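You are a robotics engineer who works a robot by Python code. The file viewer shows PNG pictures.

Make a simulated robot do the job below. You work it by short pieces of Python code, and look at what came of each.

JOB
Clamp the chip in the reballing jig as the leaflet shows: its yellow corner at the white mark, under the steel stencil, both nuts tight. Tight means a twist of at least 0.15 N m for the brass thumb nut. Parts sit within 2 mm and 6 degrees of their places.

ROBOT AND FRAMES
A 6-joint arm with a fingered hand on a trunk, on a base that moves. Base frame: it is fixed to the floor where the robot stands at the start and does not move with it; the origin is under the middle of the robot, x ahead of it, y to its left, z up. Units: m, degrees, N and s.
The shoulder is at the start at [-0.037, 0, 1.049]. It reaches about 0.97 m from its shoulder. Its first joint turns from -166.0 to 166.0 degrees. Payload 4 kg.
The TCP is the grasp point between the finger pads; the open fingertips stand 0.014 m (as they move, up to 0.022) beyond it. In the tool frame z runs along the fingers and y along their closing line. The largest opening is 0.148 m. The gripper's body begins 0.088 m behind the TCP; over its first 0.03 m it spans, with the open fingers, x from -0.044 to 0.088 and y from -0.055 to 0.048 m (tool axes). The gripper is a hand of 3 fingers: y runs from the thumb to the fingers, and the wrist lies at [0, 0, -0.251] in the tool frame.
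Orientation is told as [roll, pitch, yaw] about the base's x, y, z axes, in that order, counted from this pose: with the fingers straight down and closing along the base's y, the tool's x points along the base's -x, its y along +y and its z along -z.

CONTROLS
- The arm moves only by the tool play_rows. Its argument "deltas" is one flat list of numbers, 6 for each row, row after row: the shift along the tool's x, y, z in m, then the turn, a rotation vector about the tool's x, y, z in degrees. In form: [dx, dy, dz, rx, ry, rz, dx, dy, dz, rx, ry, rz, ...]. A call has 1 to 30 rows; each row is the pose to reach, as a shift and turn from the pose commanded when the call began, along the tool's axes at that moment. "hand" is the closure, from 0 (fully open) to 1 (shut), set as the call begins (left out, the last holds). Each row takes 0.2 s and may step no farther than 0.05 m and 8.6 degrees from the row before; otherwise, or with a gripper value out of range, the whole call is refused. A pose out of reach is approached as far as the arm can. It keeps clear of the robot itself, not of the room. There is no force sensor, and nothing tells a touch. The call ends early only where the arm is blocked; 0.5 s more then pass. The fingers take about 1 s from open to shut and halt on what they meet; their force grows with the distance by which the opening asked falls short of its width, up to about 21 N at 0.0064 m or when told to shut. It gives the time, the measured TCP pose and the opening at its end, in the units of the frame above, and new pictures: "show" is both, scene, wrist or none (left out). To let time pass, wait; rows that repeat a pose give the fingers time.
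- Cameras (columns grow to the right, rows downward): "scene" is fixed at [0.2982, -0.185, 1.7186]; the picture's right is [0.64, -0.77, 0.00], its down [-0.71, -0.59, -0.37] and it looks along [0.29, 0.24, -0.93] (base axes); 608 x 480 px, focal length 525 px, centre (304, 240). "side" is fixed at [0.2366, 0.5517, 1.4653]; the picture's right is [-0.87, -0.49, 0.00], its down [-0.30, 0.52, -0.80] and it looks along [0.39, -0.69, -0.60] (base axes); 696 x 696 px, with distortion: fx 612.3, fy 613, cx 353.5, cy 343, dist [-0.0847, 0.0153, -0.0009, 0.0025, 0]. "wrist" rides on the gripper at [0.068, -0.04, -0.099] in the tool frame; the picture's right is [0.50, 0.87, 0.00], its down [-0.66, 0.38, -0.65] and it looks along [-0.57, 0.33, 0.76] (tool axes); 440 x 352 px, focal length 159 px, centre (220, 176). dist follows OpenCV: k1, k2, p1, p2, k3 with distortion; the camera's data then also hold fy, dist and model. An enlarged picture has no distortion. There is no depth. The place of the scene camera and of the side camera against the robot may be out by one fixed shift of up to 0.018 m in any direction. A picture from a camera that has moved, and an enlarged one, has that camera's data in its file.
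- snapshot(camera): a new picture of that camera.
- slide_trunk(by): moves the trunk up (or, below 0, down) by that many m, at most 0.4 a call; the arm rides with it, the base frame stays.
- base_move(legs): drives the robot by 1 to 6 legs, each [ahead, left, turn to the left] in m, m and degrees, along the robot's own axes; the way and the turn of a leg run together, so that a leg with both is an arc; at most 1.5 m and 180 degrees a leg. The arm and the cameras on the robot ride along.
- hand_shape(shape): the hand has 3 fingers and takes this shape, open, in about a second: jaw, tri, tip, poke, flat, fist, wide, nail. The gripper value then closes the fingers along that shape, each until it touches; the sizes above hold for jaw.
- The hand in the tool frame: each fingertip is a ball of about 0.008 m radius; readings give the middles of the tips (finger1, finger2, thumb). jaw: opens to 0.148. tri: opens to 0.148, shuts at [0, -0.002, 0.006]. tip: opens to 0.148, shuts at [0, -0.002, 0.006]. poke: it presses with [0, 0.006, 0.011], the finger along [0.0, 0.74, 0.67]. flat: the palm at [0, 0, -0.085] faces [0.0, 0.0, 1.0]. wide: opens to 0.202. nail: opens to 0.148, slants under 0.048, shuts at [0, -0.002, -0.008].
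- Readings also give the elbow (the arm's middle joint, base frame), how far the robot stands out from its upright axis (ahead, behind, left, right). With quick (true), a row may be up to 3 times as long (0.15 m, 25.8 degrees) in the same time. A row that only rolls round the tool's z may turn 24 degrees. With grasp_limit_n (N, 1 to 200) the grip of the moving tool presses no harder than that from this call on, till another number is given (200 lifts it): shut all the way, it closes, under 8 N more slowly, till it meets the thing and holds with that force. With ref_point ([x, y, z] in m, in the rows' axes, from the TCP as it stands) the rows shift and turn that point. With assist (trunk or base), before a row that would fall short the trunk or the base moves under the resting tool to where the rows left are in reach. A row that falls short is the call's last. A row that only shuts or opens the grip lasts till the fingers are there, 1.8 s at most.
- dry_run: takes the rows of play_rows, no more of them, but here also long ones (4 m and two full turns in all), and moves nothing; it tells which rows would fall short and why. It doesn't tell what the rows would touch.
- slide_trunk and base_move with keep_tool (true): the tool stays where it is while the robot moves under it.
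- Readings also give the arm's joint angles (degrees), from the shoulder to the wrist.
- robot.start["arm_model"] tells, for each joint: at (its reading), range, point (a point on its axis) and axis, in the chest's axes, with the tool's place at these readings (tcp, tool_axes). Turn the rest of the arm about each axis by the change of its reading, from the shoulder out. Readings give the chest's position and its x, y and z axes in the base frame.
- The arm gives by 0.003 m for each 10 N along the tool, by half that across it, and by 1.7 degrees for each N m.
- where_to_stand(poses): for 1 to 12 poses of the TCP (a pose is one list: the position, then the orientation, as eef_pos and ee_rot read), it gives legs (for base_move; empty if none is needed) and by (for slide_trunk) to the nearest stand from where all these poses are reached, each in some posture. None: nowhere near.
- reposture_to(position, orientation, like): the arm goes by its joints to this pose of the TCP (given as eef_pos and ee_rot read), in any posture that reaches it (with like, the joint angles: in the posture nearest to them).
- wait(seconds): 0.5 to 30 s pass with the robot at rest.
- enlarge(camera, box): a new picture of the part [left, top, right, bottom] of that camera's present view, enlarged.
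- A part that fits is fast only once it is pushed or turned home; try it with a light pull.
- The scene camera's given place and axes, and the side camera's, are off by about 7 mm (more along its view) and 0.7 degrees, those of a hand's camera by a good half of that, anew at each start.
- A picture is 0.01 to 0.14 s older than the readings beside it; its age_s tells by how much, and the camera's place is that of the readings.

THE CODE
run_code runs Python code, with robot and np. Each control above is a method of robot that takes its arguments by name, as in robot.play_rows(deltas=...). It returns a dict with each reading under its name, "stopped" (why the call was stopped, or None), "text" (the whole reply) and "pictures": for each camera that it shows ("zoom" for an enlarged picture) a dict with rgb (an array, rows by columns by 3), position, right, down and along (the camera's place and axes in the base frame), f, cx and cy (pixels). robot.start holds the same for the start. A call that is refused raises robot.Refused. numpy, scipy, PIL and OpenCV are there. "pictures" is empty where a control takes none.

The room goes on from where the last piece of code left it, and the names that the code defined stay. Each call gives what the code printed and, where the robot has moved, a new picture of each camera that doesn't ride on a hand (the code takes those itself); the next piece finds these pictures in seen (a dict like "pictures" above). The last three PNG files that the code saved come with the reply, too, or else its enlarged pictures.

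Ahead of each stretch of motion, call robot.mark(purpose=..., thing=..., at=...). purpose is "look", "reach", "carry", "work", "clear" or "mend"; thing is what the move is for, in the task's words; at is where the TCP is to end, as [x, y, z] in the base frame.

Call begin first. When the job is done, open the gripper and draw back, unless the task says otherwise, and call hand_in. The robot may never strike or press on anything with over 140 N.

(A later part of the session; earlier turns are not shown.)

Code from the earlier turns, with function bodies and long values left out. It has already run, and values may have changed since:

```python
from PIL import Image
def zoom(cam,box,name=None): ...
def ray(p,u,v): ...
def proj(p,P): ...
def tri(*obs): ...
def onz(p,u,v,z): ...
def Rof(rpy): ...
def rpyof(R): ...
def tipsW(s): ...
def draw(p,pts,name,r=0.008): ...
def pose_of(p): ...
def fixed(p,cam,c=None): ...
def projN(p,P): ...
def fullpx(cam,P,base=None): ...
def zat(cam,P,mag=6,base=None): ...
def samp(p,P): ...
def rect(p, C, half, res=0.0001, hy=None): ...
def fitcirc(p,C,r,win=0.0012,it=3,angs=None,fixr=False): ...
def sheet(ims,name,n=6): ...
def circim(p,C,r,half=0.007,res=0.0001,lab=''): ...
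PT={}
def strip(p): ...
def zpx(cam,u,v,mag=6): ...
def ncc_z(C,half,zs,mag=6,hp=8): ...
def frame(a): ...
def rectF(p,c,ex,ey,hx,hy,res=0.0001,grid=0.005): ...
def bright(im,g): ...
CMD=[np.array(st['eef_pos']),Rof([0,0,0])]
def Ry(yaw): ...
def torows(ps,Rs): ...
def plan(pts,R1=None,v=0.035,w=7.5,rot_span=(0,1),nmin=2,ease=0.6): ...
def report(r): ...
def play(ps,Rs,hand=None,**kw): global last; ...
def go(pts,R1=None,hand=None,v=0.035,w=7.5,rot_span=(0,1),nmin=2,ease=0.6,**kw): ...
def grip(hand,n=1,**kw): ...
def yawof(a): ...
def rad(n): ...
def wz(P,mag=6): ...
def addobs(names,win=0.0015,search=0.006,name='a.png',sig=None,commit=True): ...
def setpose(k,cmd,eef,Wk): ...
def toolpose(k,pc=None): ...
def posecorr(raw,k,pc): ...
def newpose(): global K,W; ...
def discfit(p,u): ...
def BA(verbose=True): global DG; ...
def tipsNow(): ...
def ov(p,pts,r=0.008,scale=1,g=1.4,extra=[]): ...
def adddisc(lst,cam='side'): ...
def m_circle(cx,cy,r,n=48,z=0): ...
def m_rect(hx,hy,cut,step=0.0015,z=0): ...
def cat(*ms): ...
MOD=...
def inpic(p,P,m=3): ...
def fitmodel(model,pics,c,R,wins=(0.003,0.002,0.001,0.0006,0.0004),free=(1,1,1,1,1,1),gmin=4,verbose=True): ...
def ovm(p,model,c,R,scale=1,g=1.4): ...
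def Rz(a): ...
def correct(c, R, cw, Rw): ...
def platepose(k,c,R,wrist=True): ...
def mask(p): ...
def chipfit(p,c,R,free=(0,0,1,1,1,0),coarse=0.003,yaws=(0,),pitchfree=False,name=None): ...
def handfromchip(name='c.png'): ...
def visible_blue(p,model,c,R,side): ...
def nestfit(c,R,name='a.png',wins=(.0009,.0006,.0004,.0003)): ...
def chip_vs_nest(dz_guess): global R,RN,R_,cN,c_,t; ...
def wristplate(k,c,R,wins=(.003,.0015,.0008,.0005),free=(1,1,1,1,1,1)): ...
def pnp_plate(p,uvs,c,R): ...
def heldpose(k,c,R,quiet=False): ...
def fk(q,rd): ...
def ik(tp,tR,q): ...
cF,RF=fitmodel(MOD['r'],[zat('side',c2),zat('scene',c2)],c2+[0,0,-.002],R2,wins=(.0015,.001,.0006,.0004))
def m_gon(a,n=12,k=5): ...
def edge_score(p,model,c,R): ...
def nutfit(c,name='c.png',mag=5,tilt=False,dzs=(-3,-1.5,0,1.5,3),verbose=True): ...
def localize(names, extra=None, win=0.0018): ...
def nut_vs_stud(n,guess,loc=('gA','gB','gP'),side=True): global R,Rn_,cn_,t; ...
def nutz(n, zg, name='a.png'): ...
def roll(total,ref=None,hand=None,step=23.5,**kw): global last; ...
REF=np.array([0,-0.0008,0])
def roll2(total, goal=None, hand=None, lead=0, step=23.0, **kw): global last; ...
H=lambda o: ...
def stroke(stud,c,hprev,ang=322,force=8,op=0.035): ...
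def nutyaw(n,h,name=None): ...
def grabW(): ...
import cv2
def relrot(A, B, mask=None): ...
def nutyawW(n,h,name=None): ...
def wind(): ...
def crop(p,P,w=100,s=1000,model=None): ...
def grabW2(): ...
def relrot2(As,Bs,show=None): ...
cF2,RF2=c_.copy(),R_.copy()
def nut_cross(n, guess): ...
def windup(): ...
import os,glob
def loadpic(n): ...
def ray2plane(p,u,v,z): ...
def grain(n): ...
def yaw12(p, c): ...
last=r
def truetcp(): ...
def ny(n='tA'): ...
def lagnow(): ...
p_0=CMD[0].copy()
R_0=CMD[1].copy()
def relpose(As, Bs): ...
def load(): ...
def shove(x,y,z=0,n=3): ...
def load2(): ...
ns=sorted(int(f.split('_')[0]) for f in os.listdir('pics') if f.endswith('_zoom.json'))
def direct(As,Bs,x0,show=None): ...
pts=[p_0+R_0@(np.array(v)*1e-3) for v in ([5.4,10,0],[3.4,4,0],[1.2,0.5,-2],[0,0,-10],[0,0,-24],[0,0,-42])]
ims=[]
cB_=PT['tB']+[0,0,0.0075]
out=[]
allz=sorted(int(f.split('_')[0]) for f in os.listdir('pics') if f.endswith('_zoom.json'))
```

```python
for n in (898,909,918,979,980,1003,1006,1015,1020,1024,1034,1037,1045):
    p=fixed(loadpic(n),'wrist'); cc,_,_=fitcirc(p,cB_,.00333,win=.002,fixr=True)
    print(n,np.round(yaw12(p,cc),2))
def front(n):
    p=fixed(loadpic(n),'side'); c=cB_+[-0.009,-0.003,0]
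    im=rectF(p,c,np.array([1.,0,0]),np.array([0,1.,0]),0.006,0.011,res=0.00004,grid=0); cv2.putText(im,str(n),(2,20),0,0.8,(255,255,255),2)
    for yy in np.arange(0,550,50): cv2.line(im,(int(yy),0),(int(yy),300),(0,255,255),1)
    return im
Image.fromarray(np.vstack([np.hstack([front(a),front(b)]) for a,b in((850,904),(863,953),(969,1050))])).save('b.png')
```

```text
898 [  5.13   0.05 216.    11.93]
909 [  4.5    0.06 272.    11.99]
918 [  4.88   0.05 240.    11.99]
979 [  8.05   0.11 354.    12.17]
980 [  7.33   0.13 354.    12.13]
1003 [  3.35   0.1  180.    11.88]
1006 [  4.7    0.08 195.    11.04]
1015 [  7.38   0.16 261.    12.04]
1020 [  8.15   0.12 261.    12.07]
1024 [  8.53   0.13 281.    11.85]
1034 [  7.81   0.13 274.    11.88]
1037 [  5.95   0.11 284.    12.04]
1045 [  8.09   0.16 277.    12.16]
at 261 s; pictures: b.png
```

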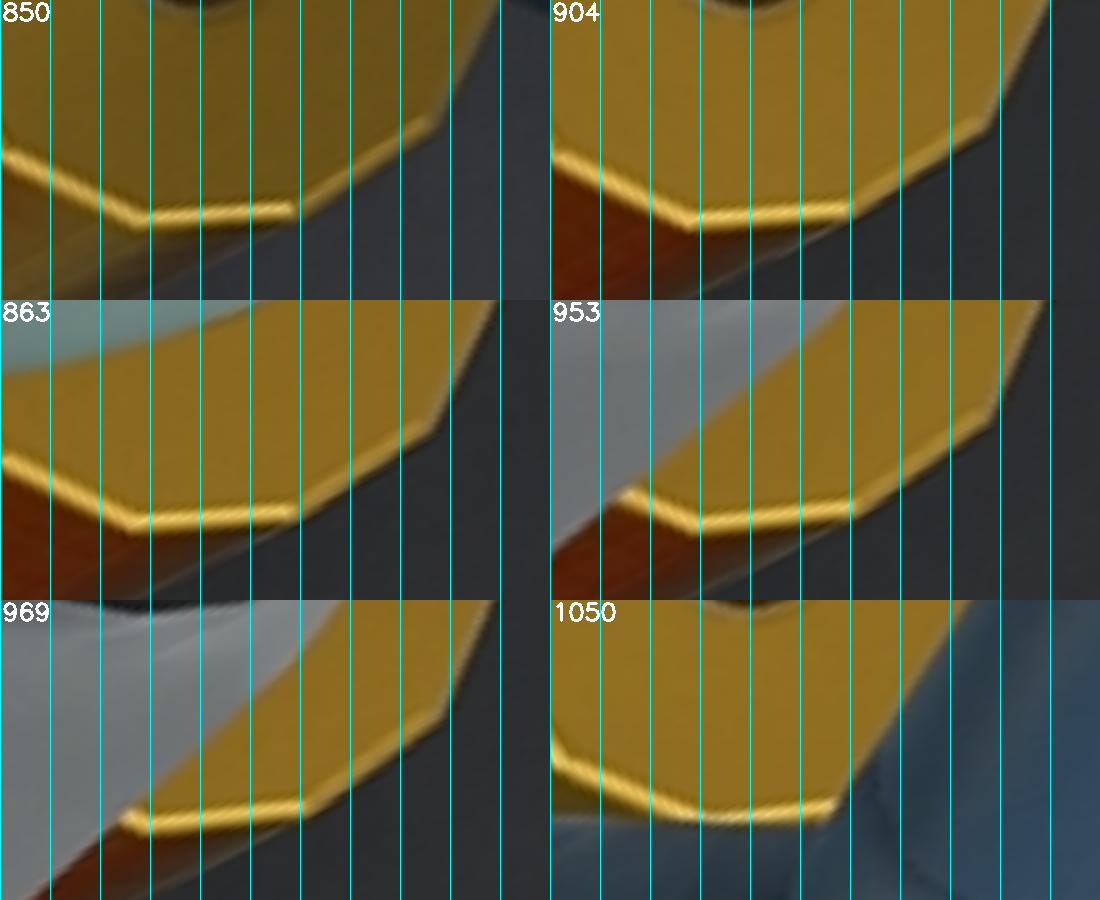

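```python
cB=np.array([0.5338,0.0073,0.8366]); yawB=367.9
robot.mark(purpose='mend',thing='brass thumb nut',at=[float(x) for x in cB])
tot=-(yawB-rpyof(CMD[1])[2]); print(tot,last["joints allow a turn about the tool's z of"])
try:
    roll2(tot,cB+[0,0,0.024],hand=H(0.036),step=21)
    go([cB-CMD[1]@REF],v=0.009,nmin=4,hand=H(0.032))
    def truetcp(n='tB'):
        pw=[wz(cF2,2.5),wz(PT[n]+[0,0.01 if n=='tB' else -0.01,-0.0075],3)]
        cf,Rf=fitmodel(MOD['r'],pw,cF2,RF2,wins=(0.002,0.001,0.0006,0.0004)); t,Rt=toolpose(K)
        tt=cF2+RF2@Rf.T@(t-cf); o=Rt.T@(PT[n]+[0,0,0.0075]-tt); print('true tcp',tt,'cmd',CMD[0],'nut in tool',(o*1e3).round(2)); return o
    y0=ny('tB'); o=truetcp(); nutfit(PT['tB']+[0,0,0.0075],dzs=(0,),name=None); nutz('tB',0.0075,'a.png'); Z0=grabW2()
except robot.Refused as e: print('refused',e)
```

```text
-193.4 [60.0, -280.0]
refused row 1 steps farther than a row can; nothing moved
at 261 s; pictures: scene, side
```

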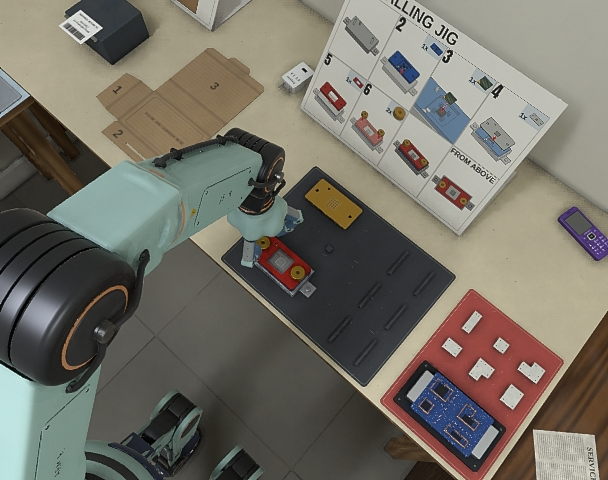

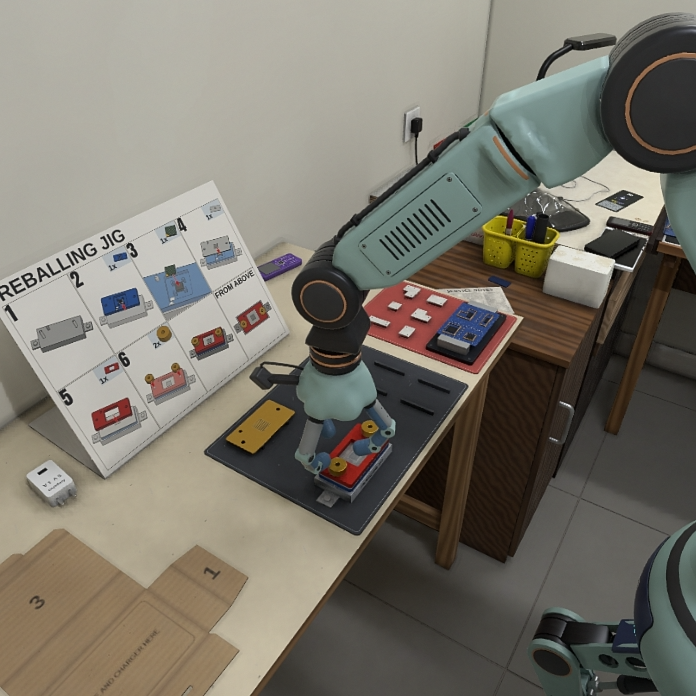

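```python
def truetcp(n='tB'):
    pw=[wz(cF2,2.5),wz(PT[n]+[0,0.01 if n=='tB' else -0.01,-0.0075],3)]
    cf,Rf=fitmodel(MOD['r'],pw,cF2,RF2,wins=(0.002,0.001,0.0006,0.0004)); t,Rt=toolpose(K)
    tt=cF2+RF2@Rf.T@(t-cf); o=Rt.T@(PT[n]+[0,0,0.0075]-tt); print('true tcp',tt,'cmd',CMD[0],'nut in tool',(o*1e3).round(2)); return o
roll2(tot,cB+[0,0,0.024],hand=H(0.036),step=8.4)
go([cB-CMD[1]@REF],v=0.009,nmin=4,hand=H(0.032))
y0=ny('tB'); o=truetcp(); nutfit(PT['tB']+[0,0,0.0075],dzs=(0,),name=None); nutz('tB',0.0075,'a.png'); Z0=grabW2()
```

```text
t 266.1 pos [0.5341, 0.0073, 0.8608] rot [0.0, -0.2, 7.8] w 0.0352 stopped None | meas-cmd mm [ 0.41   -0.7924  0.2   ] deg [ 0.03 -0.2  -0.1 ]
   tips [[0.022, 0.0124, -0.0086], [-0.0239, 0.0134, -0.0087], [-0.0004, -0.0264, -0.0085]] j [-0.8, 21.3, 0.0, 107.4, -0.2, 40.8, -96.9]
t 267.3 pos [0.5349, 0.0079, 0.8356] rot [-0.1, -0.2, 7.7] w 0.0312 stopped None | meas-cmd mm [ 1.21   -0.1924 -1.    ] deg [-0.07 -0.21 -0.2 ]
   tips [[0.0204, 0.0121, -0.0077], [-0.0198, 0.0117, -0.0079], [0.0008, -0.024, -0.0079]] j [-1.0, 23.9, 0.0, 108.0, -0.3, 37.6, -96.3]
   nut yaw 7.62 res 0.037 354
fit [0.5352 0.0483 0.8315] rpy [ 0.02 -0.23 -2.34] med res [(262, np.float64(0.041)), (253, np.float64(0.041))]
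true tcp [0.534  0.0088 0.8353] cmd [0.5337 0.0081 0.8366] nut in tool [  0.35  -1.46 -10.96]
nut [0.5342 0.0068 0.8464] rpy [0.  0.  7.3] score 2.23 in tool mm [ -0.1968  -1.4244 -10.6494]
side: nut top over stud tip 7.6 across [0.03 0.02] r 3.35 res 0.02
at 267 s; pictures: scene, side, b.png, a.png
```

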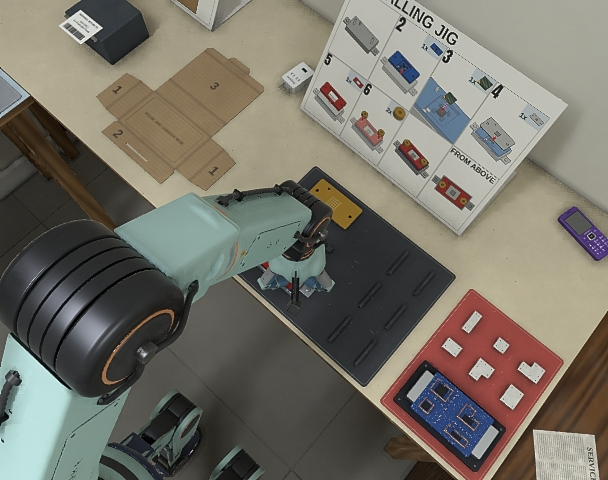

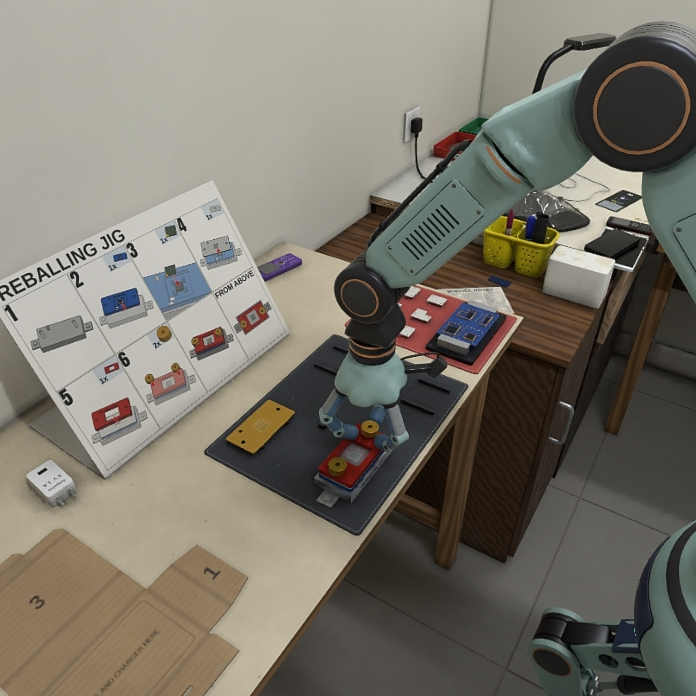

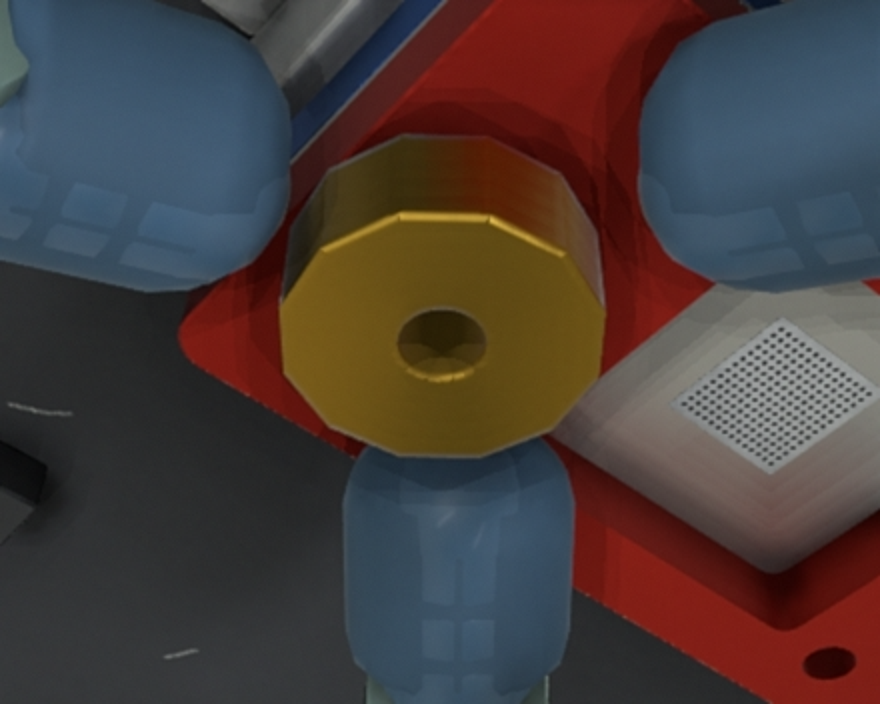

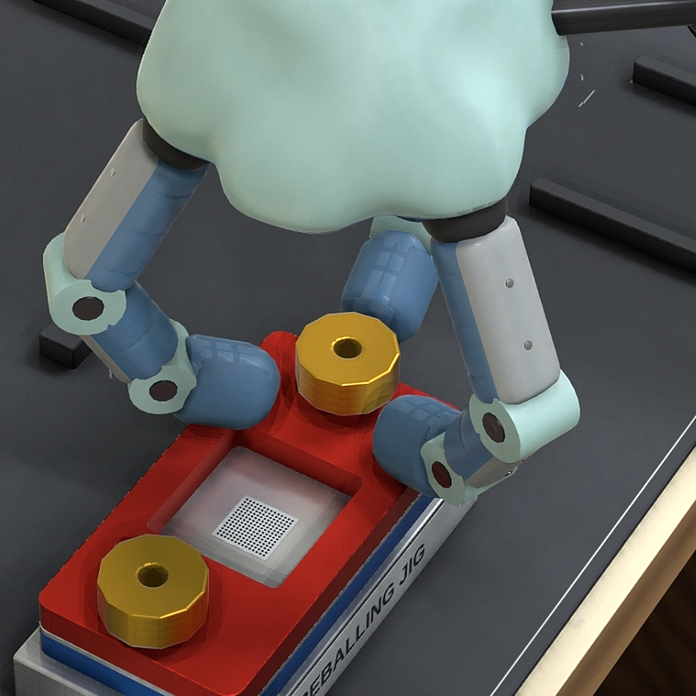

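```python
p_0=CMD[0].copy(); R_0=CMD[1].copy(); o_0=np.array([0.1,-1.45,-10.8])*1e-3; e_0=np.array(last['eef_pos']); cam0=np.array(Z0[0]['position'])
pts=[p_0+R_0@(np.array(v)*1e-3) for v in ([0.3,3,-1.2],[0.6,6.5,-1.2],[0.9,9.5,-1.2],[1.5,11.8,-1.2],[2.8,13.2,-1.2],[4.2,14,-1.2],[5.6,14.3,-1.2],[7,14.3,-1.2],[8.2,14.3,-1.2])]
robot.mark(purpose='work',thing='brass thumb nut',at=[float(x) for x in pts[-1]])
play(pts,[R_0]*len(pts))
Zn=grabW2(); y1=ny('tB')
def twist(Zn):
    x=direct(Z0,Zn,np.r_[0,0,0,np.array(last['eef_pos'])-e_0])
    dl=R_0.T@(x[3:]+np.cross(x[:3],p_0-cam0)); F=(R_0.T@(CMD[0]-p_0)-dl)/np.array([.00015,.00015,.0003]); nut=o_0-dl; M=np.degrees(x[2])/1.7
    rel=(np.array(last['fingertips'][2])-nut)*1e3
    print('moved',(dl*1e3).round(2),'F',F.round(1),'M',round(M,3),'twist by lag',round(M-nut[0]*F[1]+nut[1]*F[0],3),'by give',round((min(rel[0],3.25)*F[1]+12.15*F[0])*1e-3,3),'thumb',rel.round(1))
twist(Zn); nutyaw('tB',0.0074); nutz('tB',0.0074,'a.png'); nutyaw('tA',0.0074)
```

```text
t 269.5 pos [0.523, 0.0161, 0.8369] rot [0.1, -0.2, 7.5] w 0.0322 stopped None | meas-cmd mm [-0.6024 -5.0296 -0.9   ] deg [ 0.13 -0.18 -0.4 ]
   tips [[0.0204, 0.0121, -0.0077], [-0.0198, 0.0117, -0.0079], [0.001, -0.0252, -0.0074]] j [-2.1, 22.7, 0.0, 110.1, -0.6, 36.8, -94.9]
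   nut yaw 7.32 res 0.04 354
direct: n [18735, 10993, 8699, 8418] turn [ 0.15  -0.019 -0.198] shift [-10.62   7.99   0.55] res 0.0106
moved [ 9.22  9.38 -0.7 ] F [-6.8 32.8 -1.7] M -0.117 twist by lag 0.256 by give 0.024 thumb [ 10.1 -14.4   2.7]
nut yaw mod 30: 10.0 7.25 contrast 1.15
side: nut top over stud tip 7.37 across [0.03 0.02] r 3.34 res 0.02
nut yaw mod 30: 24.25 22.71 contrast 1.24
at 269 s; pictures: scene, side, b.png, a.png
```

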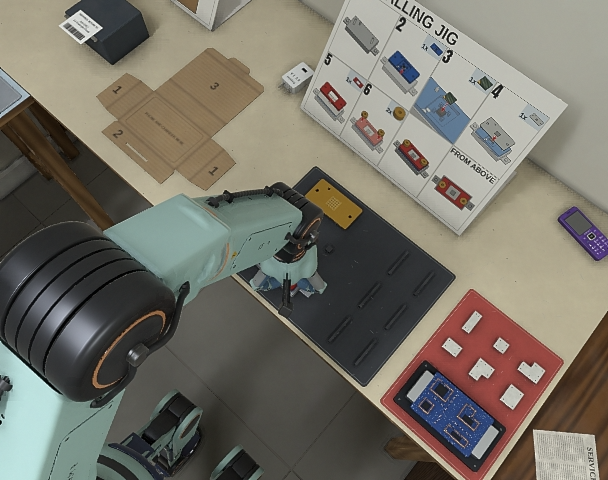

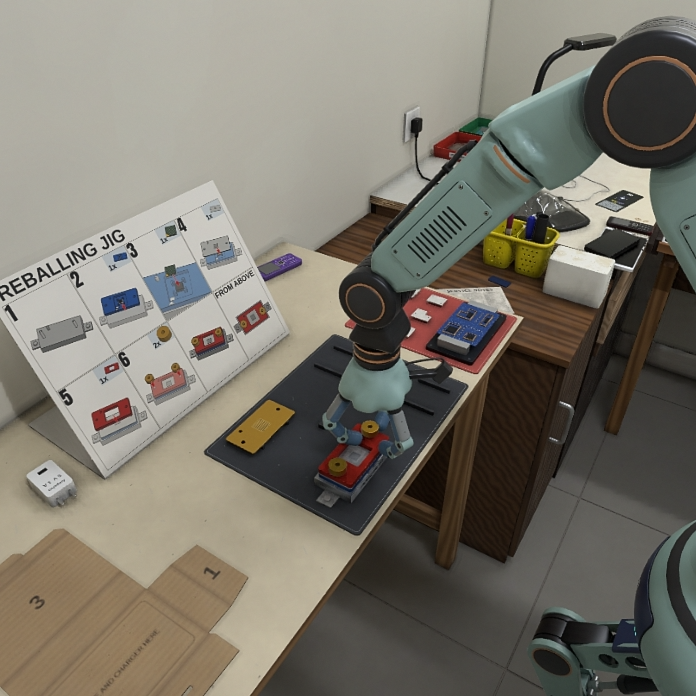

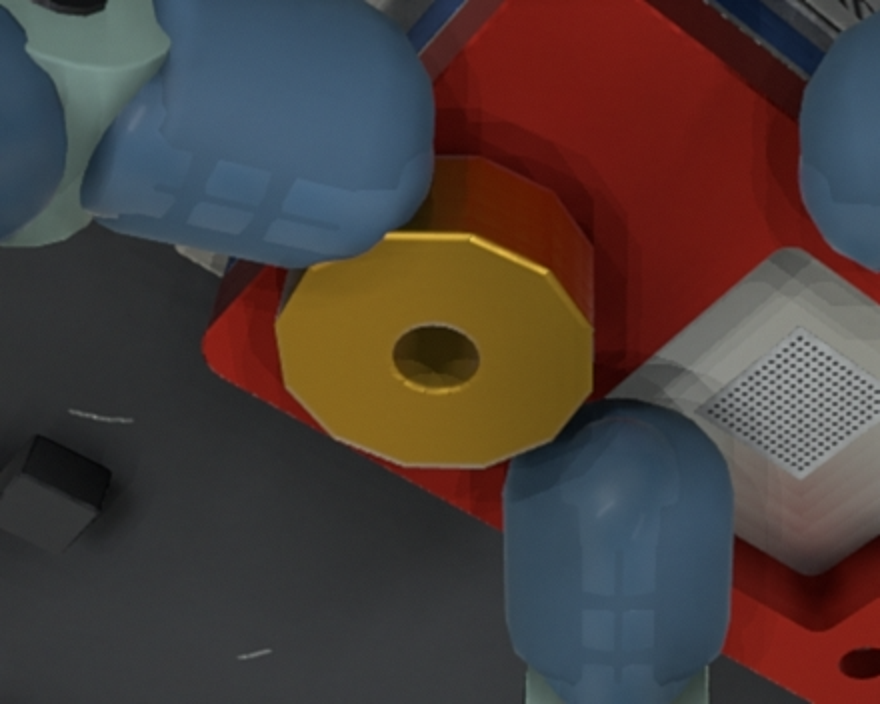

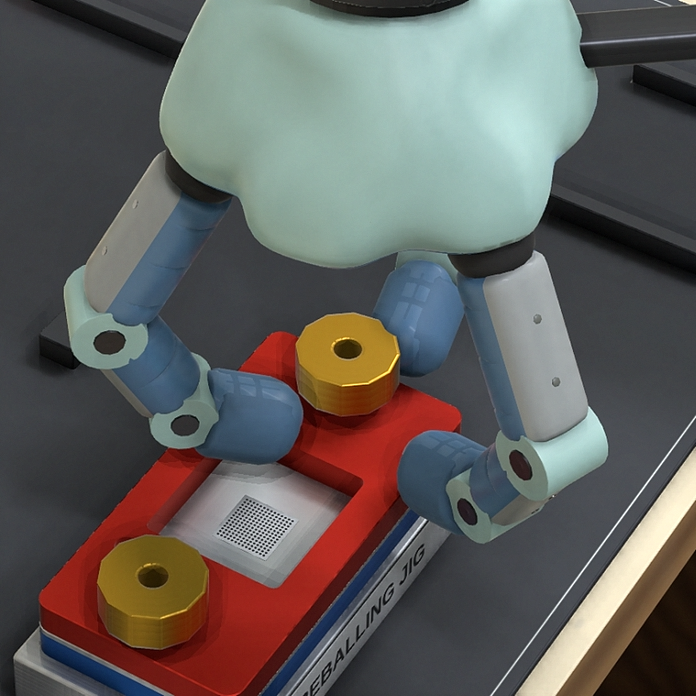

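```python
shove(8.0,18.8,-1.2,n=4)
Zn=grabW2(); y1=ny('tB')
def twist(Zn):
    x=direct(Z0,Zn,np.r_[0,0,0,np.array(last['eef_pos'])-e_0])
    dl=R_0.T@(x[3:]+np.cross(x[:3],p_0-cam0)); F=(R_0.T@(CMD[0]-p_0)-dl)/np.array([.00015,.00015,.0003]); nut=o_0-dl; M=np.degrees(x[2])/1.7
    rel=(np.array(last['fingertips'][2])-nut); u=rel[:2]/np.linalg.norm(rel[:2]); cp=u*0.0123; ct=cp+nut[:2]
    print('moved',(dl*1e3).round(2),'F',F.round(1),'M lag',round(M,3),'M from F',round(ct[0]*F[1]-ct[1]*F[0],3),'twist by give',round(cp[0]*F[1]-cp[1]*F[0],3),'thumb',(rel*1e3).round(1),'azimuth',round(np.degrees(np.arctan2(u[0],-u[1])),1))
twist(Zn); nutyaw('tB',0.0074); nutz('tB',0.0074,'a.png'); nutyaw('tA',0.0074)
```

```text
t 270.8 pos [0.521, 0.0199, 0.8377] rot [0.3, -0.1, 7.6] w 0.0325 stopped None | meas-cmd mm [-2.182  -5.7144 -0.1   ] deg [ 0.31 -0.06 -0.3 ]
   tips [[0.0204, 0.0121, -0.0077], [-0.0198, 0.0117, -0.0079], [0.0, -0.0267, -0.0063]] j [-2.5, 22.6, 0.0, 110.3, -0.4, 36.8, -94.7]
   nut yaw 7.08 res 0.035 329
direct: n [18715, 11000, 8693, 8365] turn [ 0.346  0.069 -0.114] shift [-11.98  10.39   0.78] res 0.0112
moved [10.4  12.4  -0.99] F [-16.   42.7  -0.7] M lag -0.067 M from F -0.486 twist by give 0.175 thumb [ 10.3 -12.9   3.5] azimuth 38.7
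nut yaw mod 30: 4.25 6.62 contrast 1.17
side: nut top over stud tip 7.36 across [0.03 0.02] r 3.34 res 0.018
nut yaw mod 30: 24.25 22.77 contrast 1.24
at 271 s; pictures: scene, side, b.png, a.png
```

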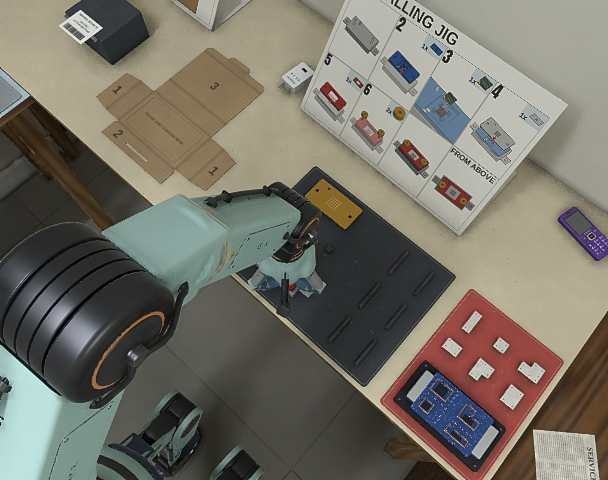

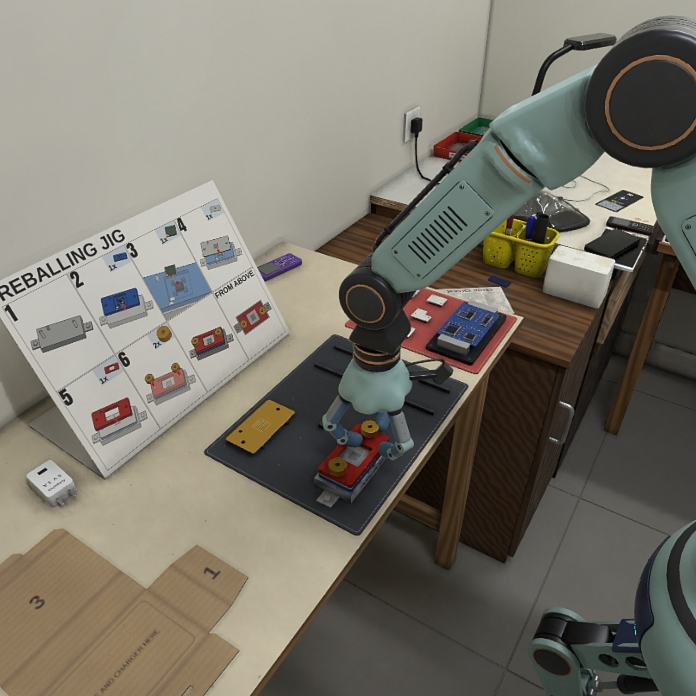

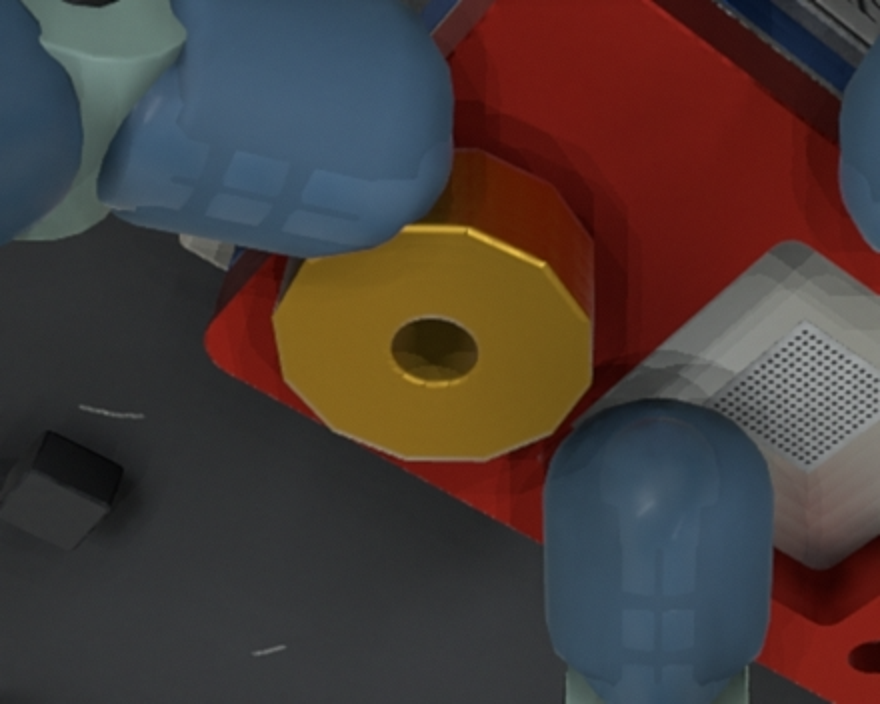

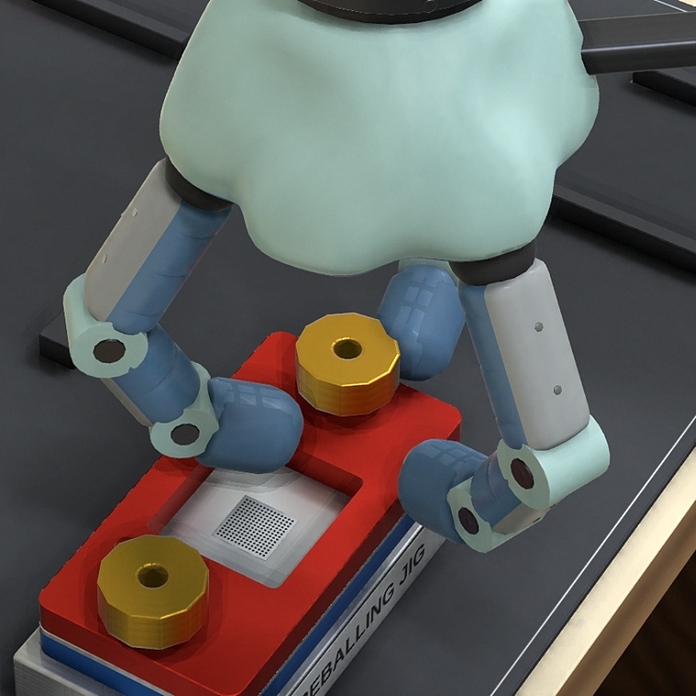

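```python
pts=[p_0+R_0@(np.array(v)*1e-3) for v in ([9.5,13,-1.2],[8.5,7,-1.5],[5,2.5,-3],[2,1,-11],[1,0,-26],[1,0,-46])]
end=np.array([0.47,0.01,1.00])
robot.mark(purpose='clear',thing='reballing jig',at=[float(x) for x in end])
play(pts,[R_0]*len(pts),hand=H(0.040))
go([[CMD[0][0]-0.01,CMD[0][1],0.93],end],v=0.03,hand=0.0,ease=0.4)
for n in ('tA','tB'):
    c=PT[n]+[0,0,0.0075]; nutz(n,0.0075,None); p=zat('side',c); cc,_,_=fitcirc(p,c,.00333,win=.002,fixr=True); print(n,np.round(yaw12(p,cc),2))
ps=[zat('side',cF,6),zat('scene',cF,6)]
c_,R_=fitmodel(MOD['r'],ps[:1],cF,RF,wins=(0.001,0.0006,0.0004),free=(0,0,1,1,1,0)); print('frame shift mm',((c_-cF)*1e3).round(2))
Image.fromarray(ps[0]['rgb']).resize((1044,1044),Image.BICUBIC).save('a.png')
for k in ('gA','gB','gP'):
    p=zat('side',PT[k]); C,r_,res=fitcirc(p,PT[k],.0033 if k!='gP' else .0028,win=.0015); print(k,((C-PT[k])*1e3).round(2),round(res,3))
Image.fromarray(robot.enlarge(camera='scene',box=[300,0,575,240])['pictures']['zoom']['rgb']).resize((1100,960),Image.BICUBIC).save('b.png')
newpose(); Image.fromarray(wz(cF,4)['rgb']).resize((880,704),Image.BICUBIC).save('c.png')
```

```text
t 272.5 pos [0.5339, 0.0064, 0.8796] rot [0.1, -0.2, 7.9] w 0.0384 stopped None | meas-cmd mm [ 1.2005 -1.555  -3.    ] deg [ 0.13 -0.18  0.  ]
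   tips [[0.0236, 0.0143, -0.0076], [-0.0241, 0.0145, -0.0083], [-0.0003, -0.0279, -0.0092]] j [-0.7, 19.3, 0.0, 106.7, 0.1, 43.5, -97.3]
t 274.1 pos [0.4722, 0.0089, 0.9996] rot [0.1, -0.3, 7.9] w 0.147 stopped None | meas-cmd mm [ 2.2 -1.1 -0.4] deg [ 0.14 -0.28  0.  ]
   tips [[0.0709, 0.0403, 0.0063], [-0.0721, 0.0417, 0.0059], [-0.0001, -0.0817, 0.0054]] j [-1.2, 0.9, 0.0, 111.9, -0.1, 56.6, -96.6]
side: nut top over stud tip 7.51 across [0.02 0.01] r 3.36 res 0.018
tA [ 22.59   0.05 318.    12.15]
side: nut top over stud tip 7.58 across [0.03 0.02] r 3.34 res 0.021
tB [  7.57   0.05 334.    12.12]
fit [0.5349 0.0489 0.8312] rpy [ 0.02 -0.13 -2.42] med res [(301, np.float64(0.074))]
frame shift mm [-0.85  0.08  0.  ]
gA [-0.03  0.02  0.  ] 0.024
gB [0.04 0.02 0.  ] 0.019
gP [-0.01 -0.01  0.  ] 0.026
at 274 s; pictures: scene, side, a.png, b.png, c.png
```

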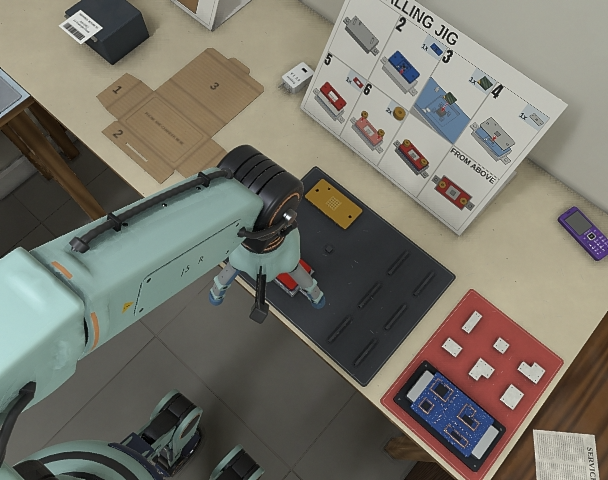

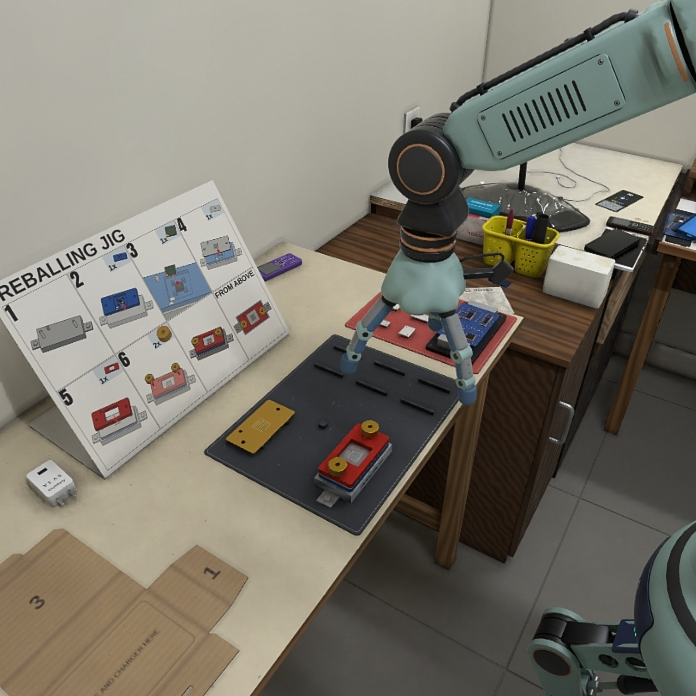

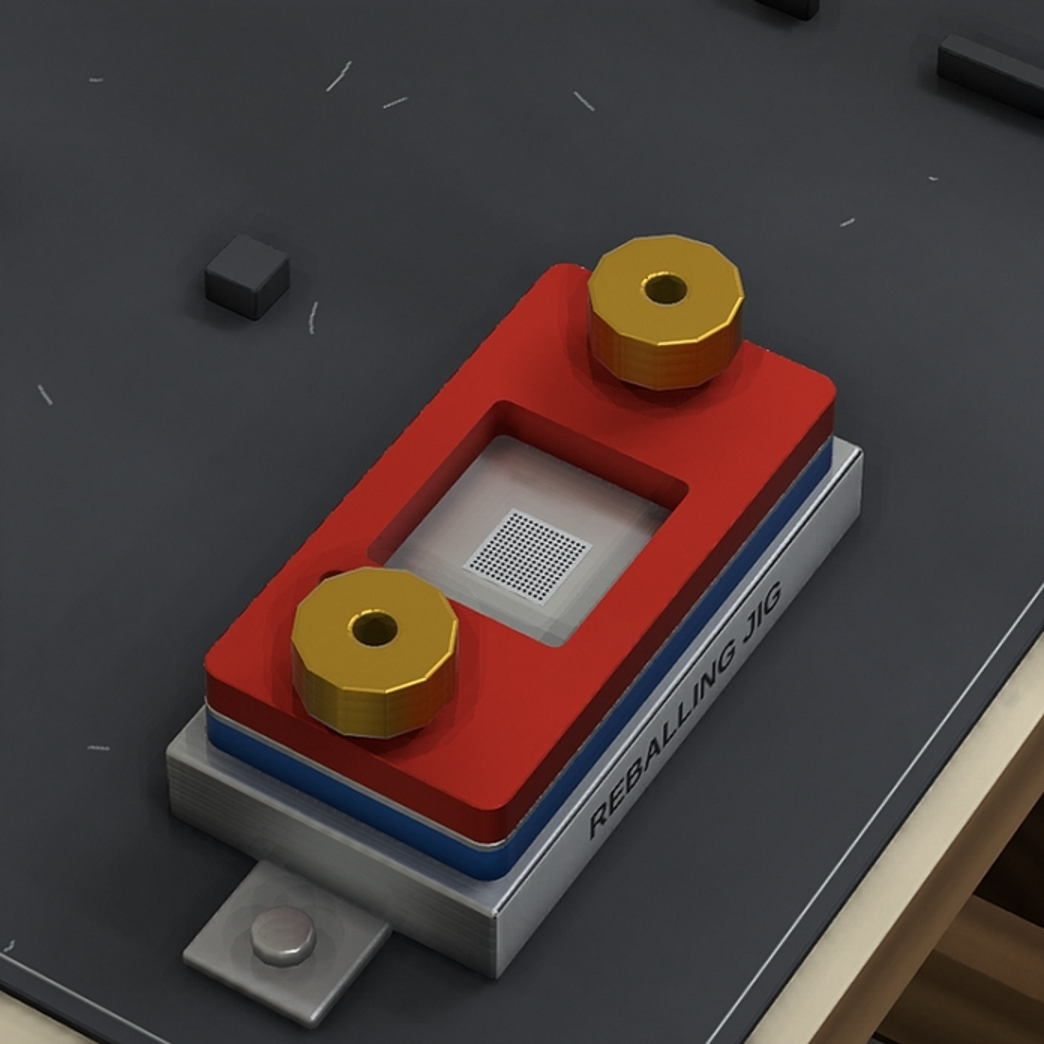

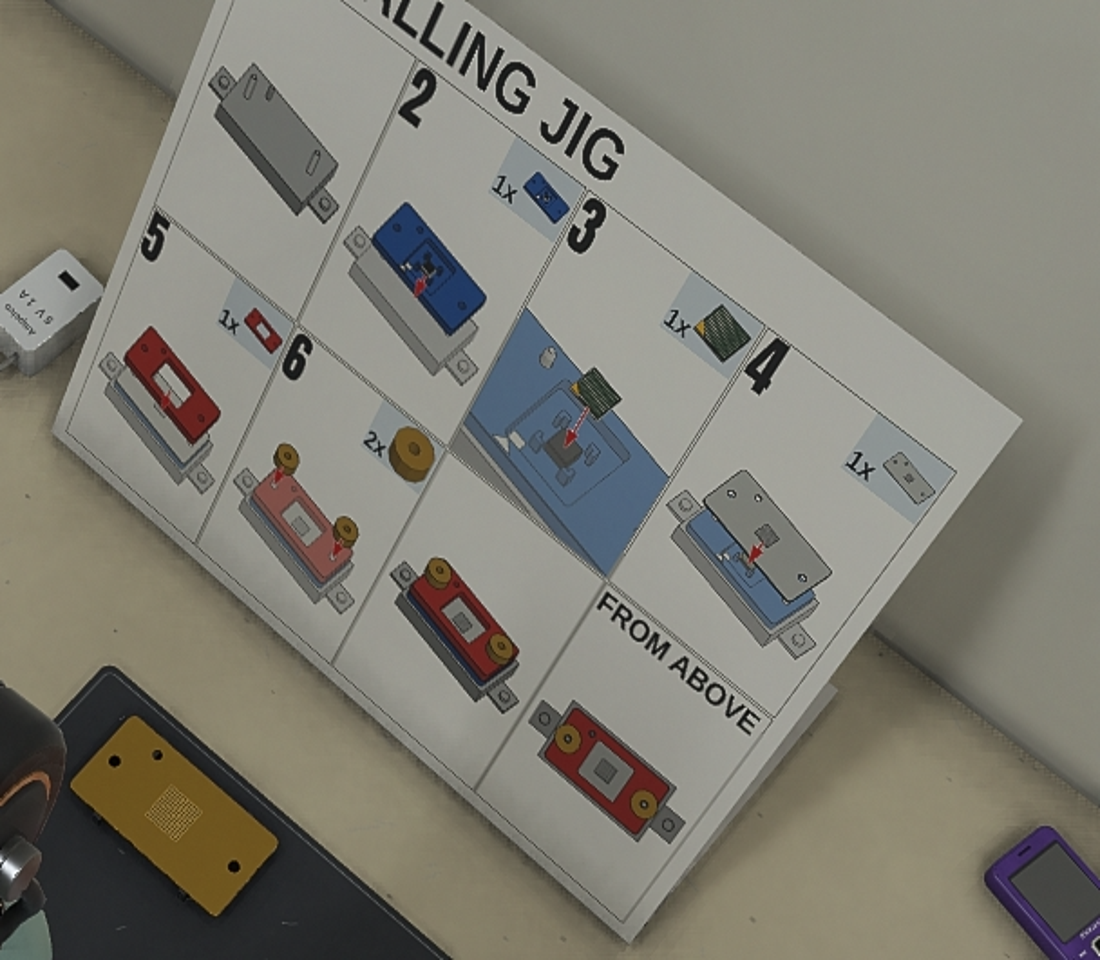

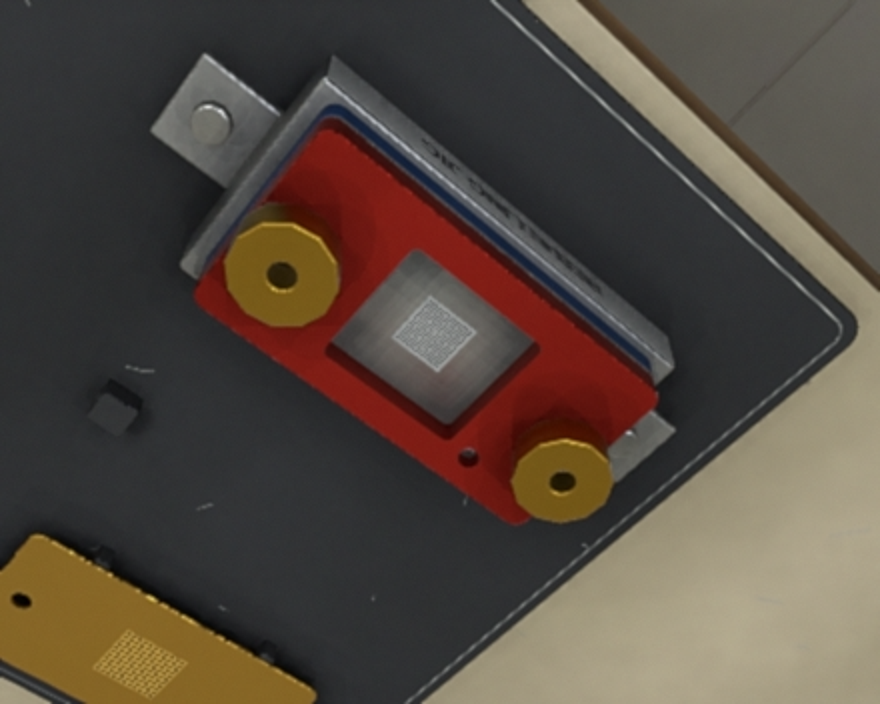

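Request:
hand_in()

```text
Handed in.
```

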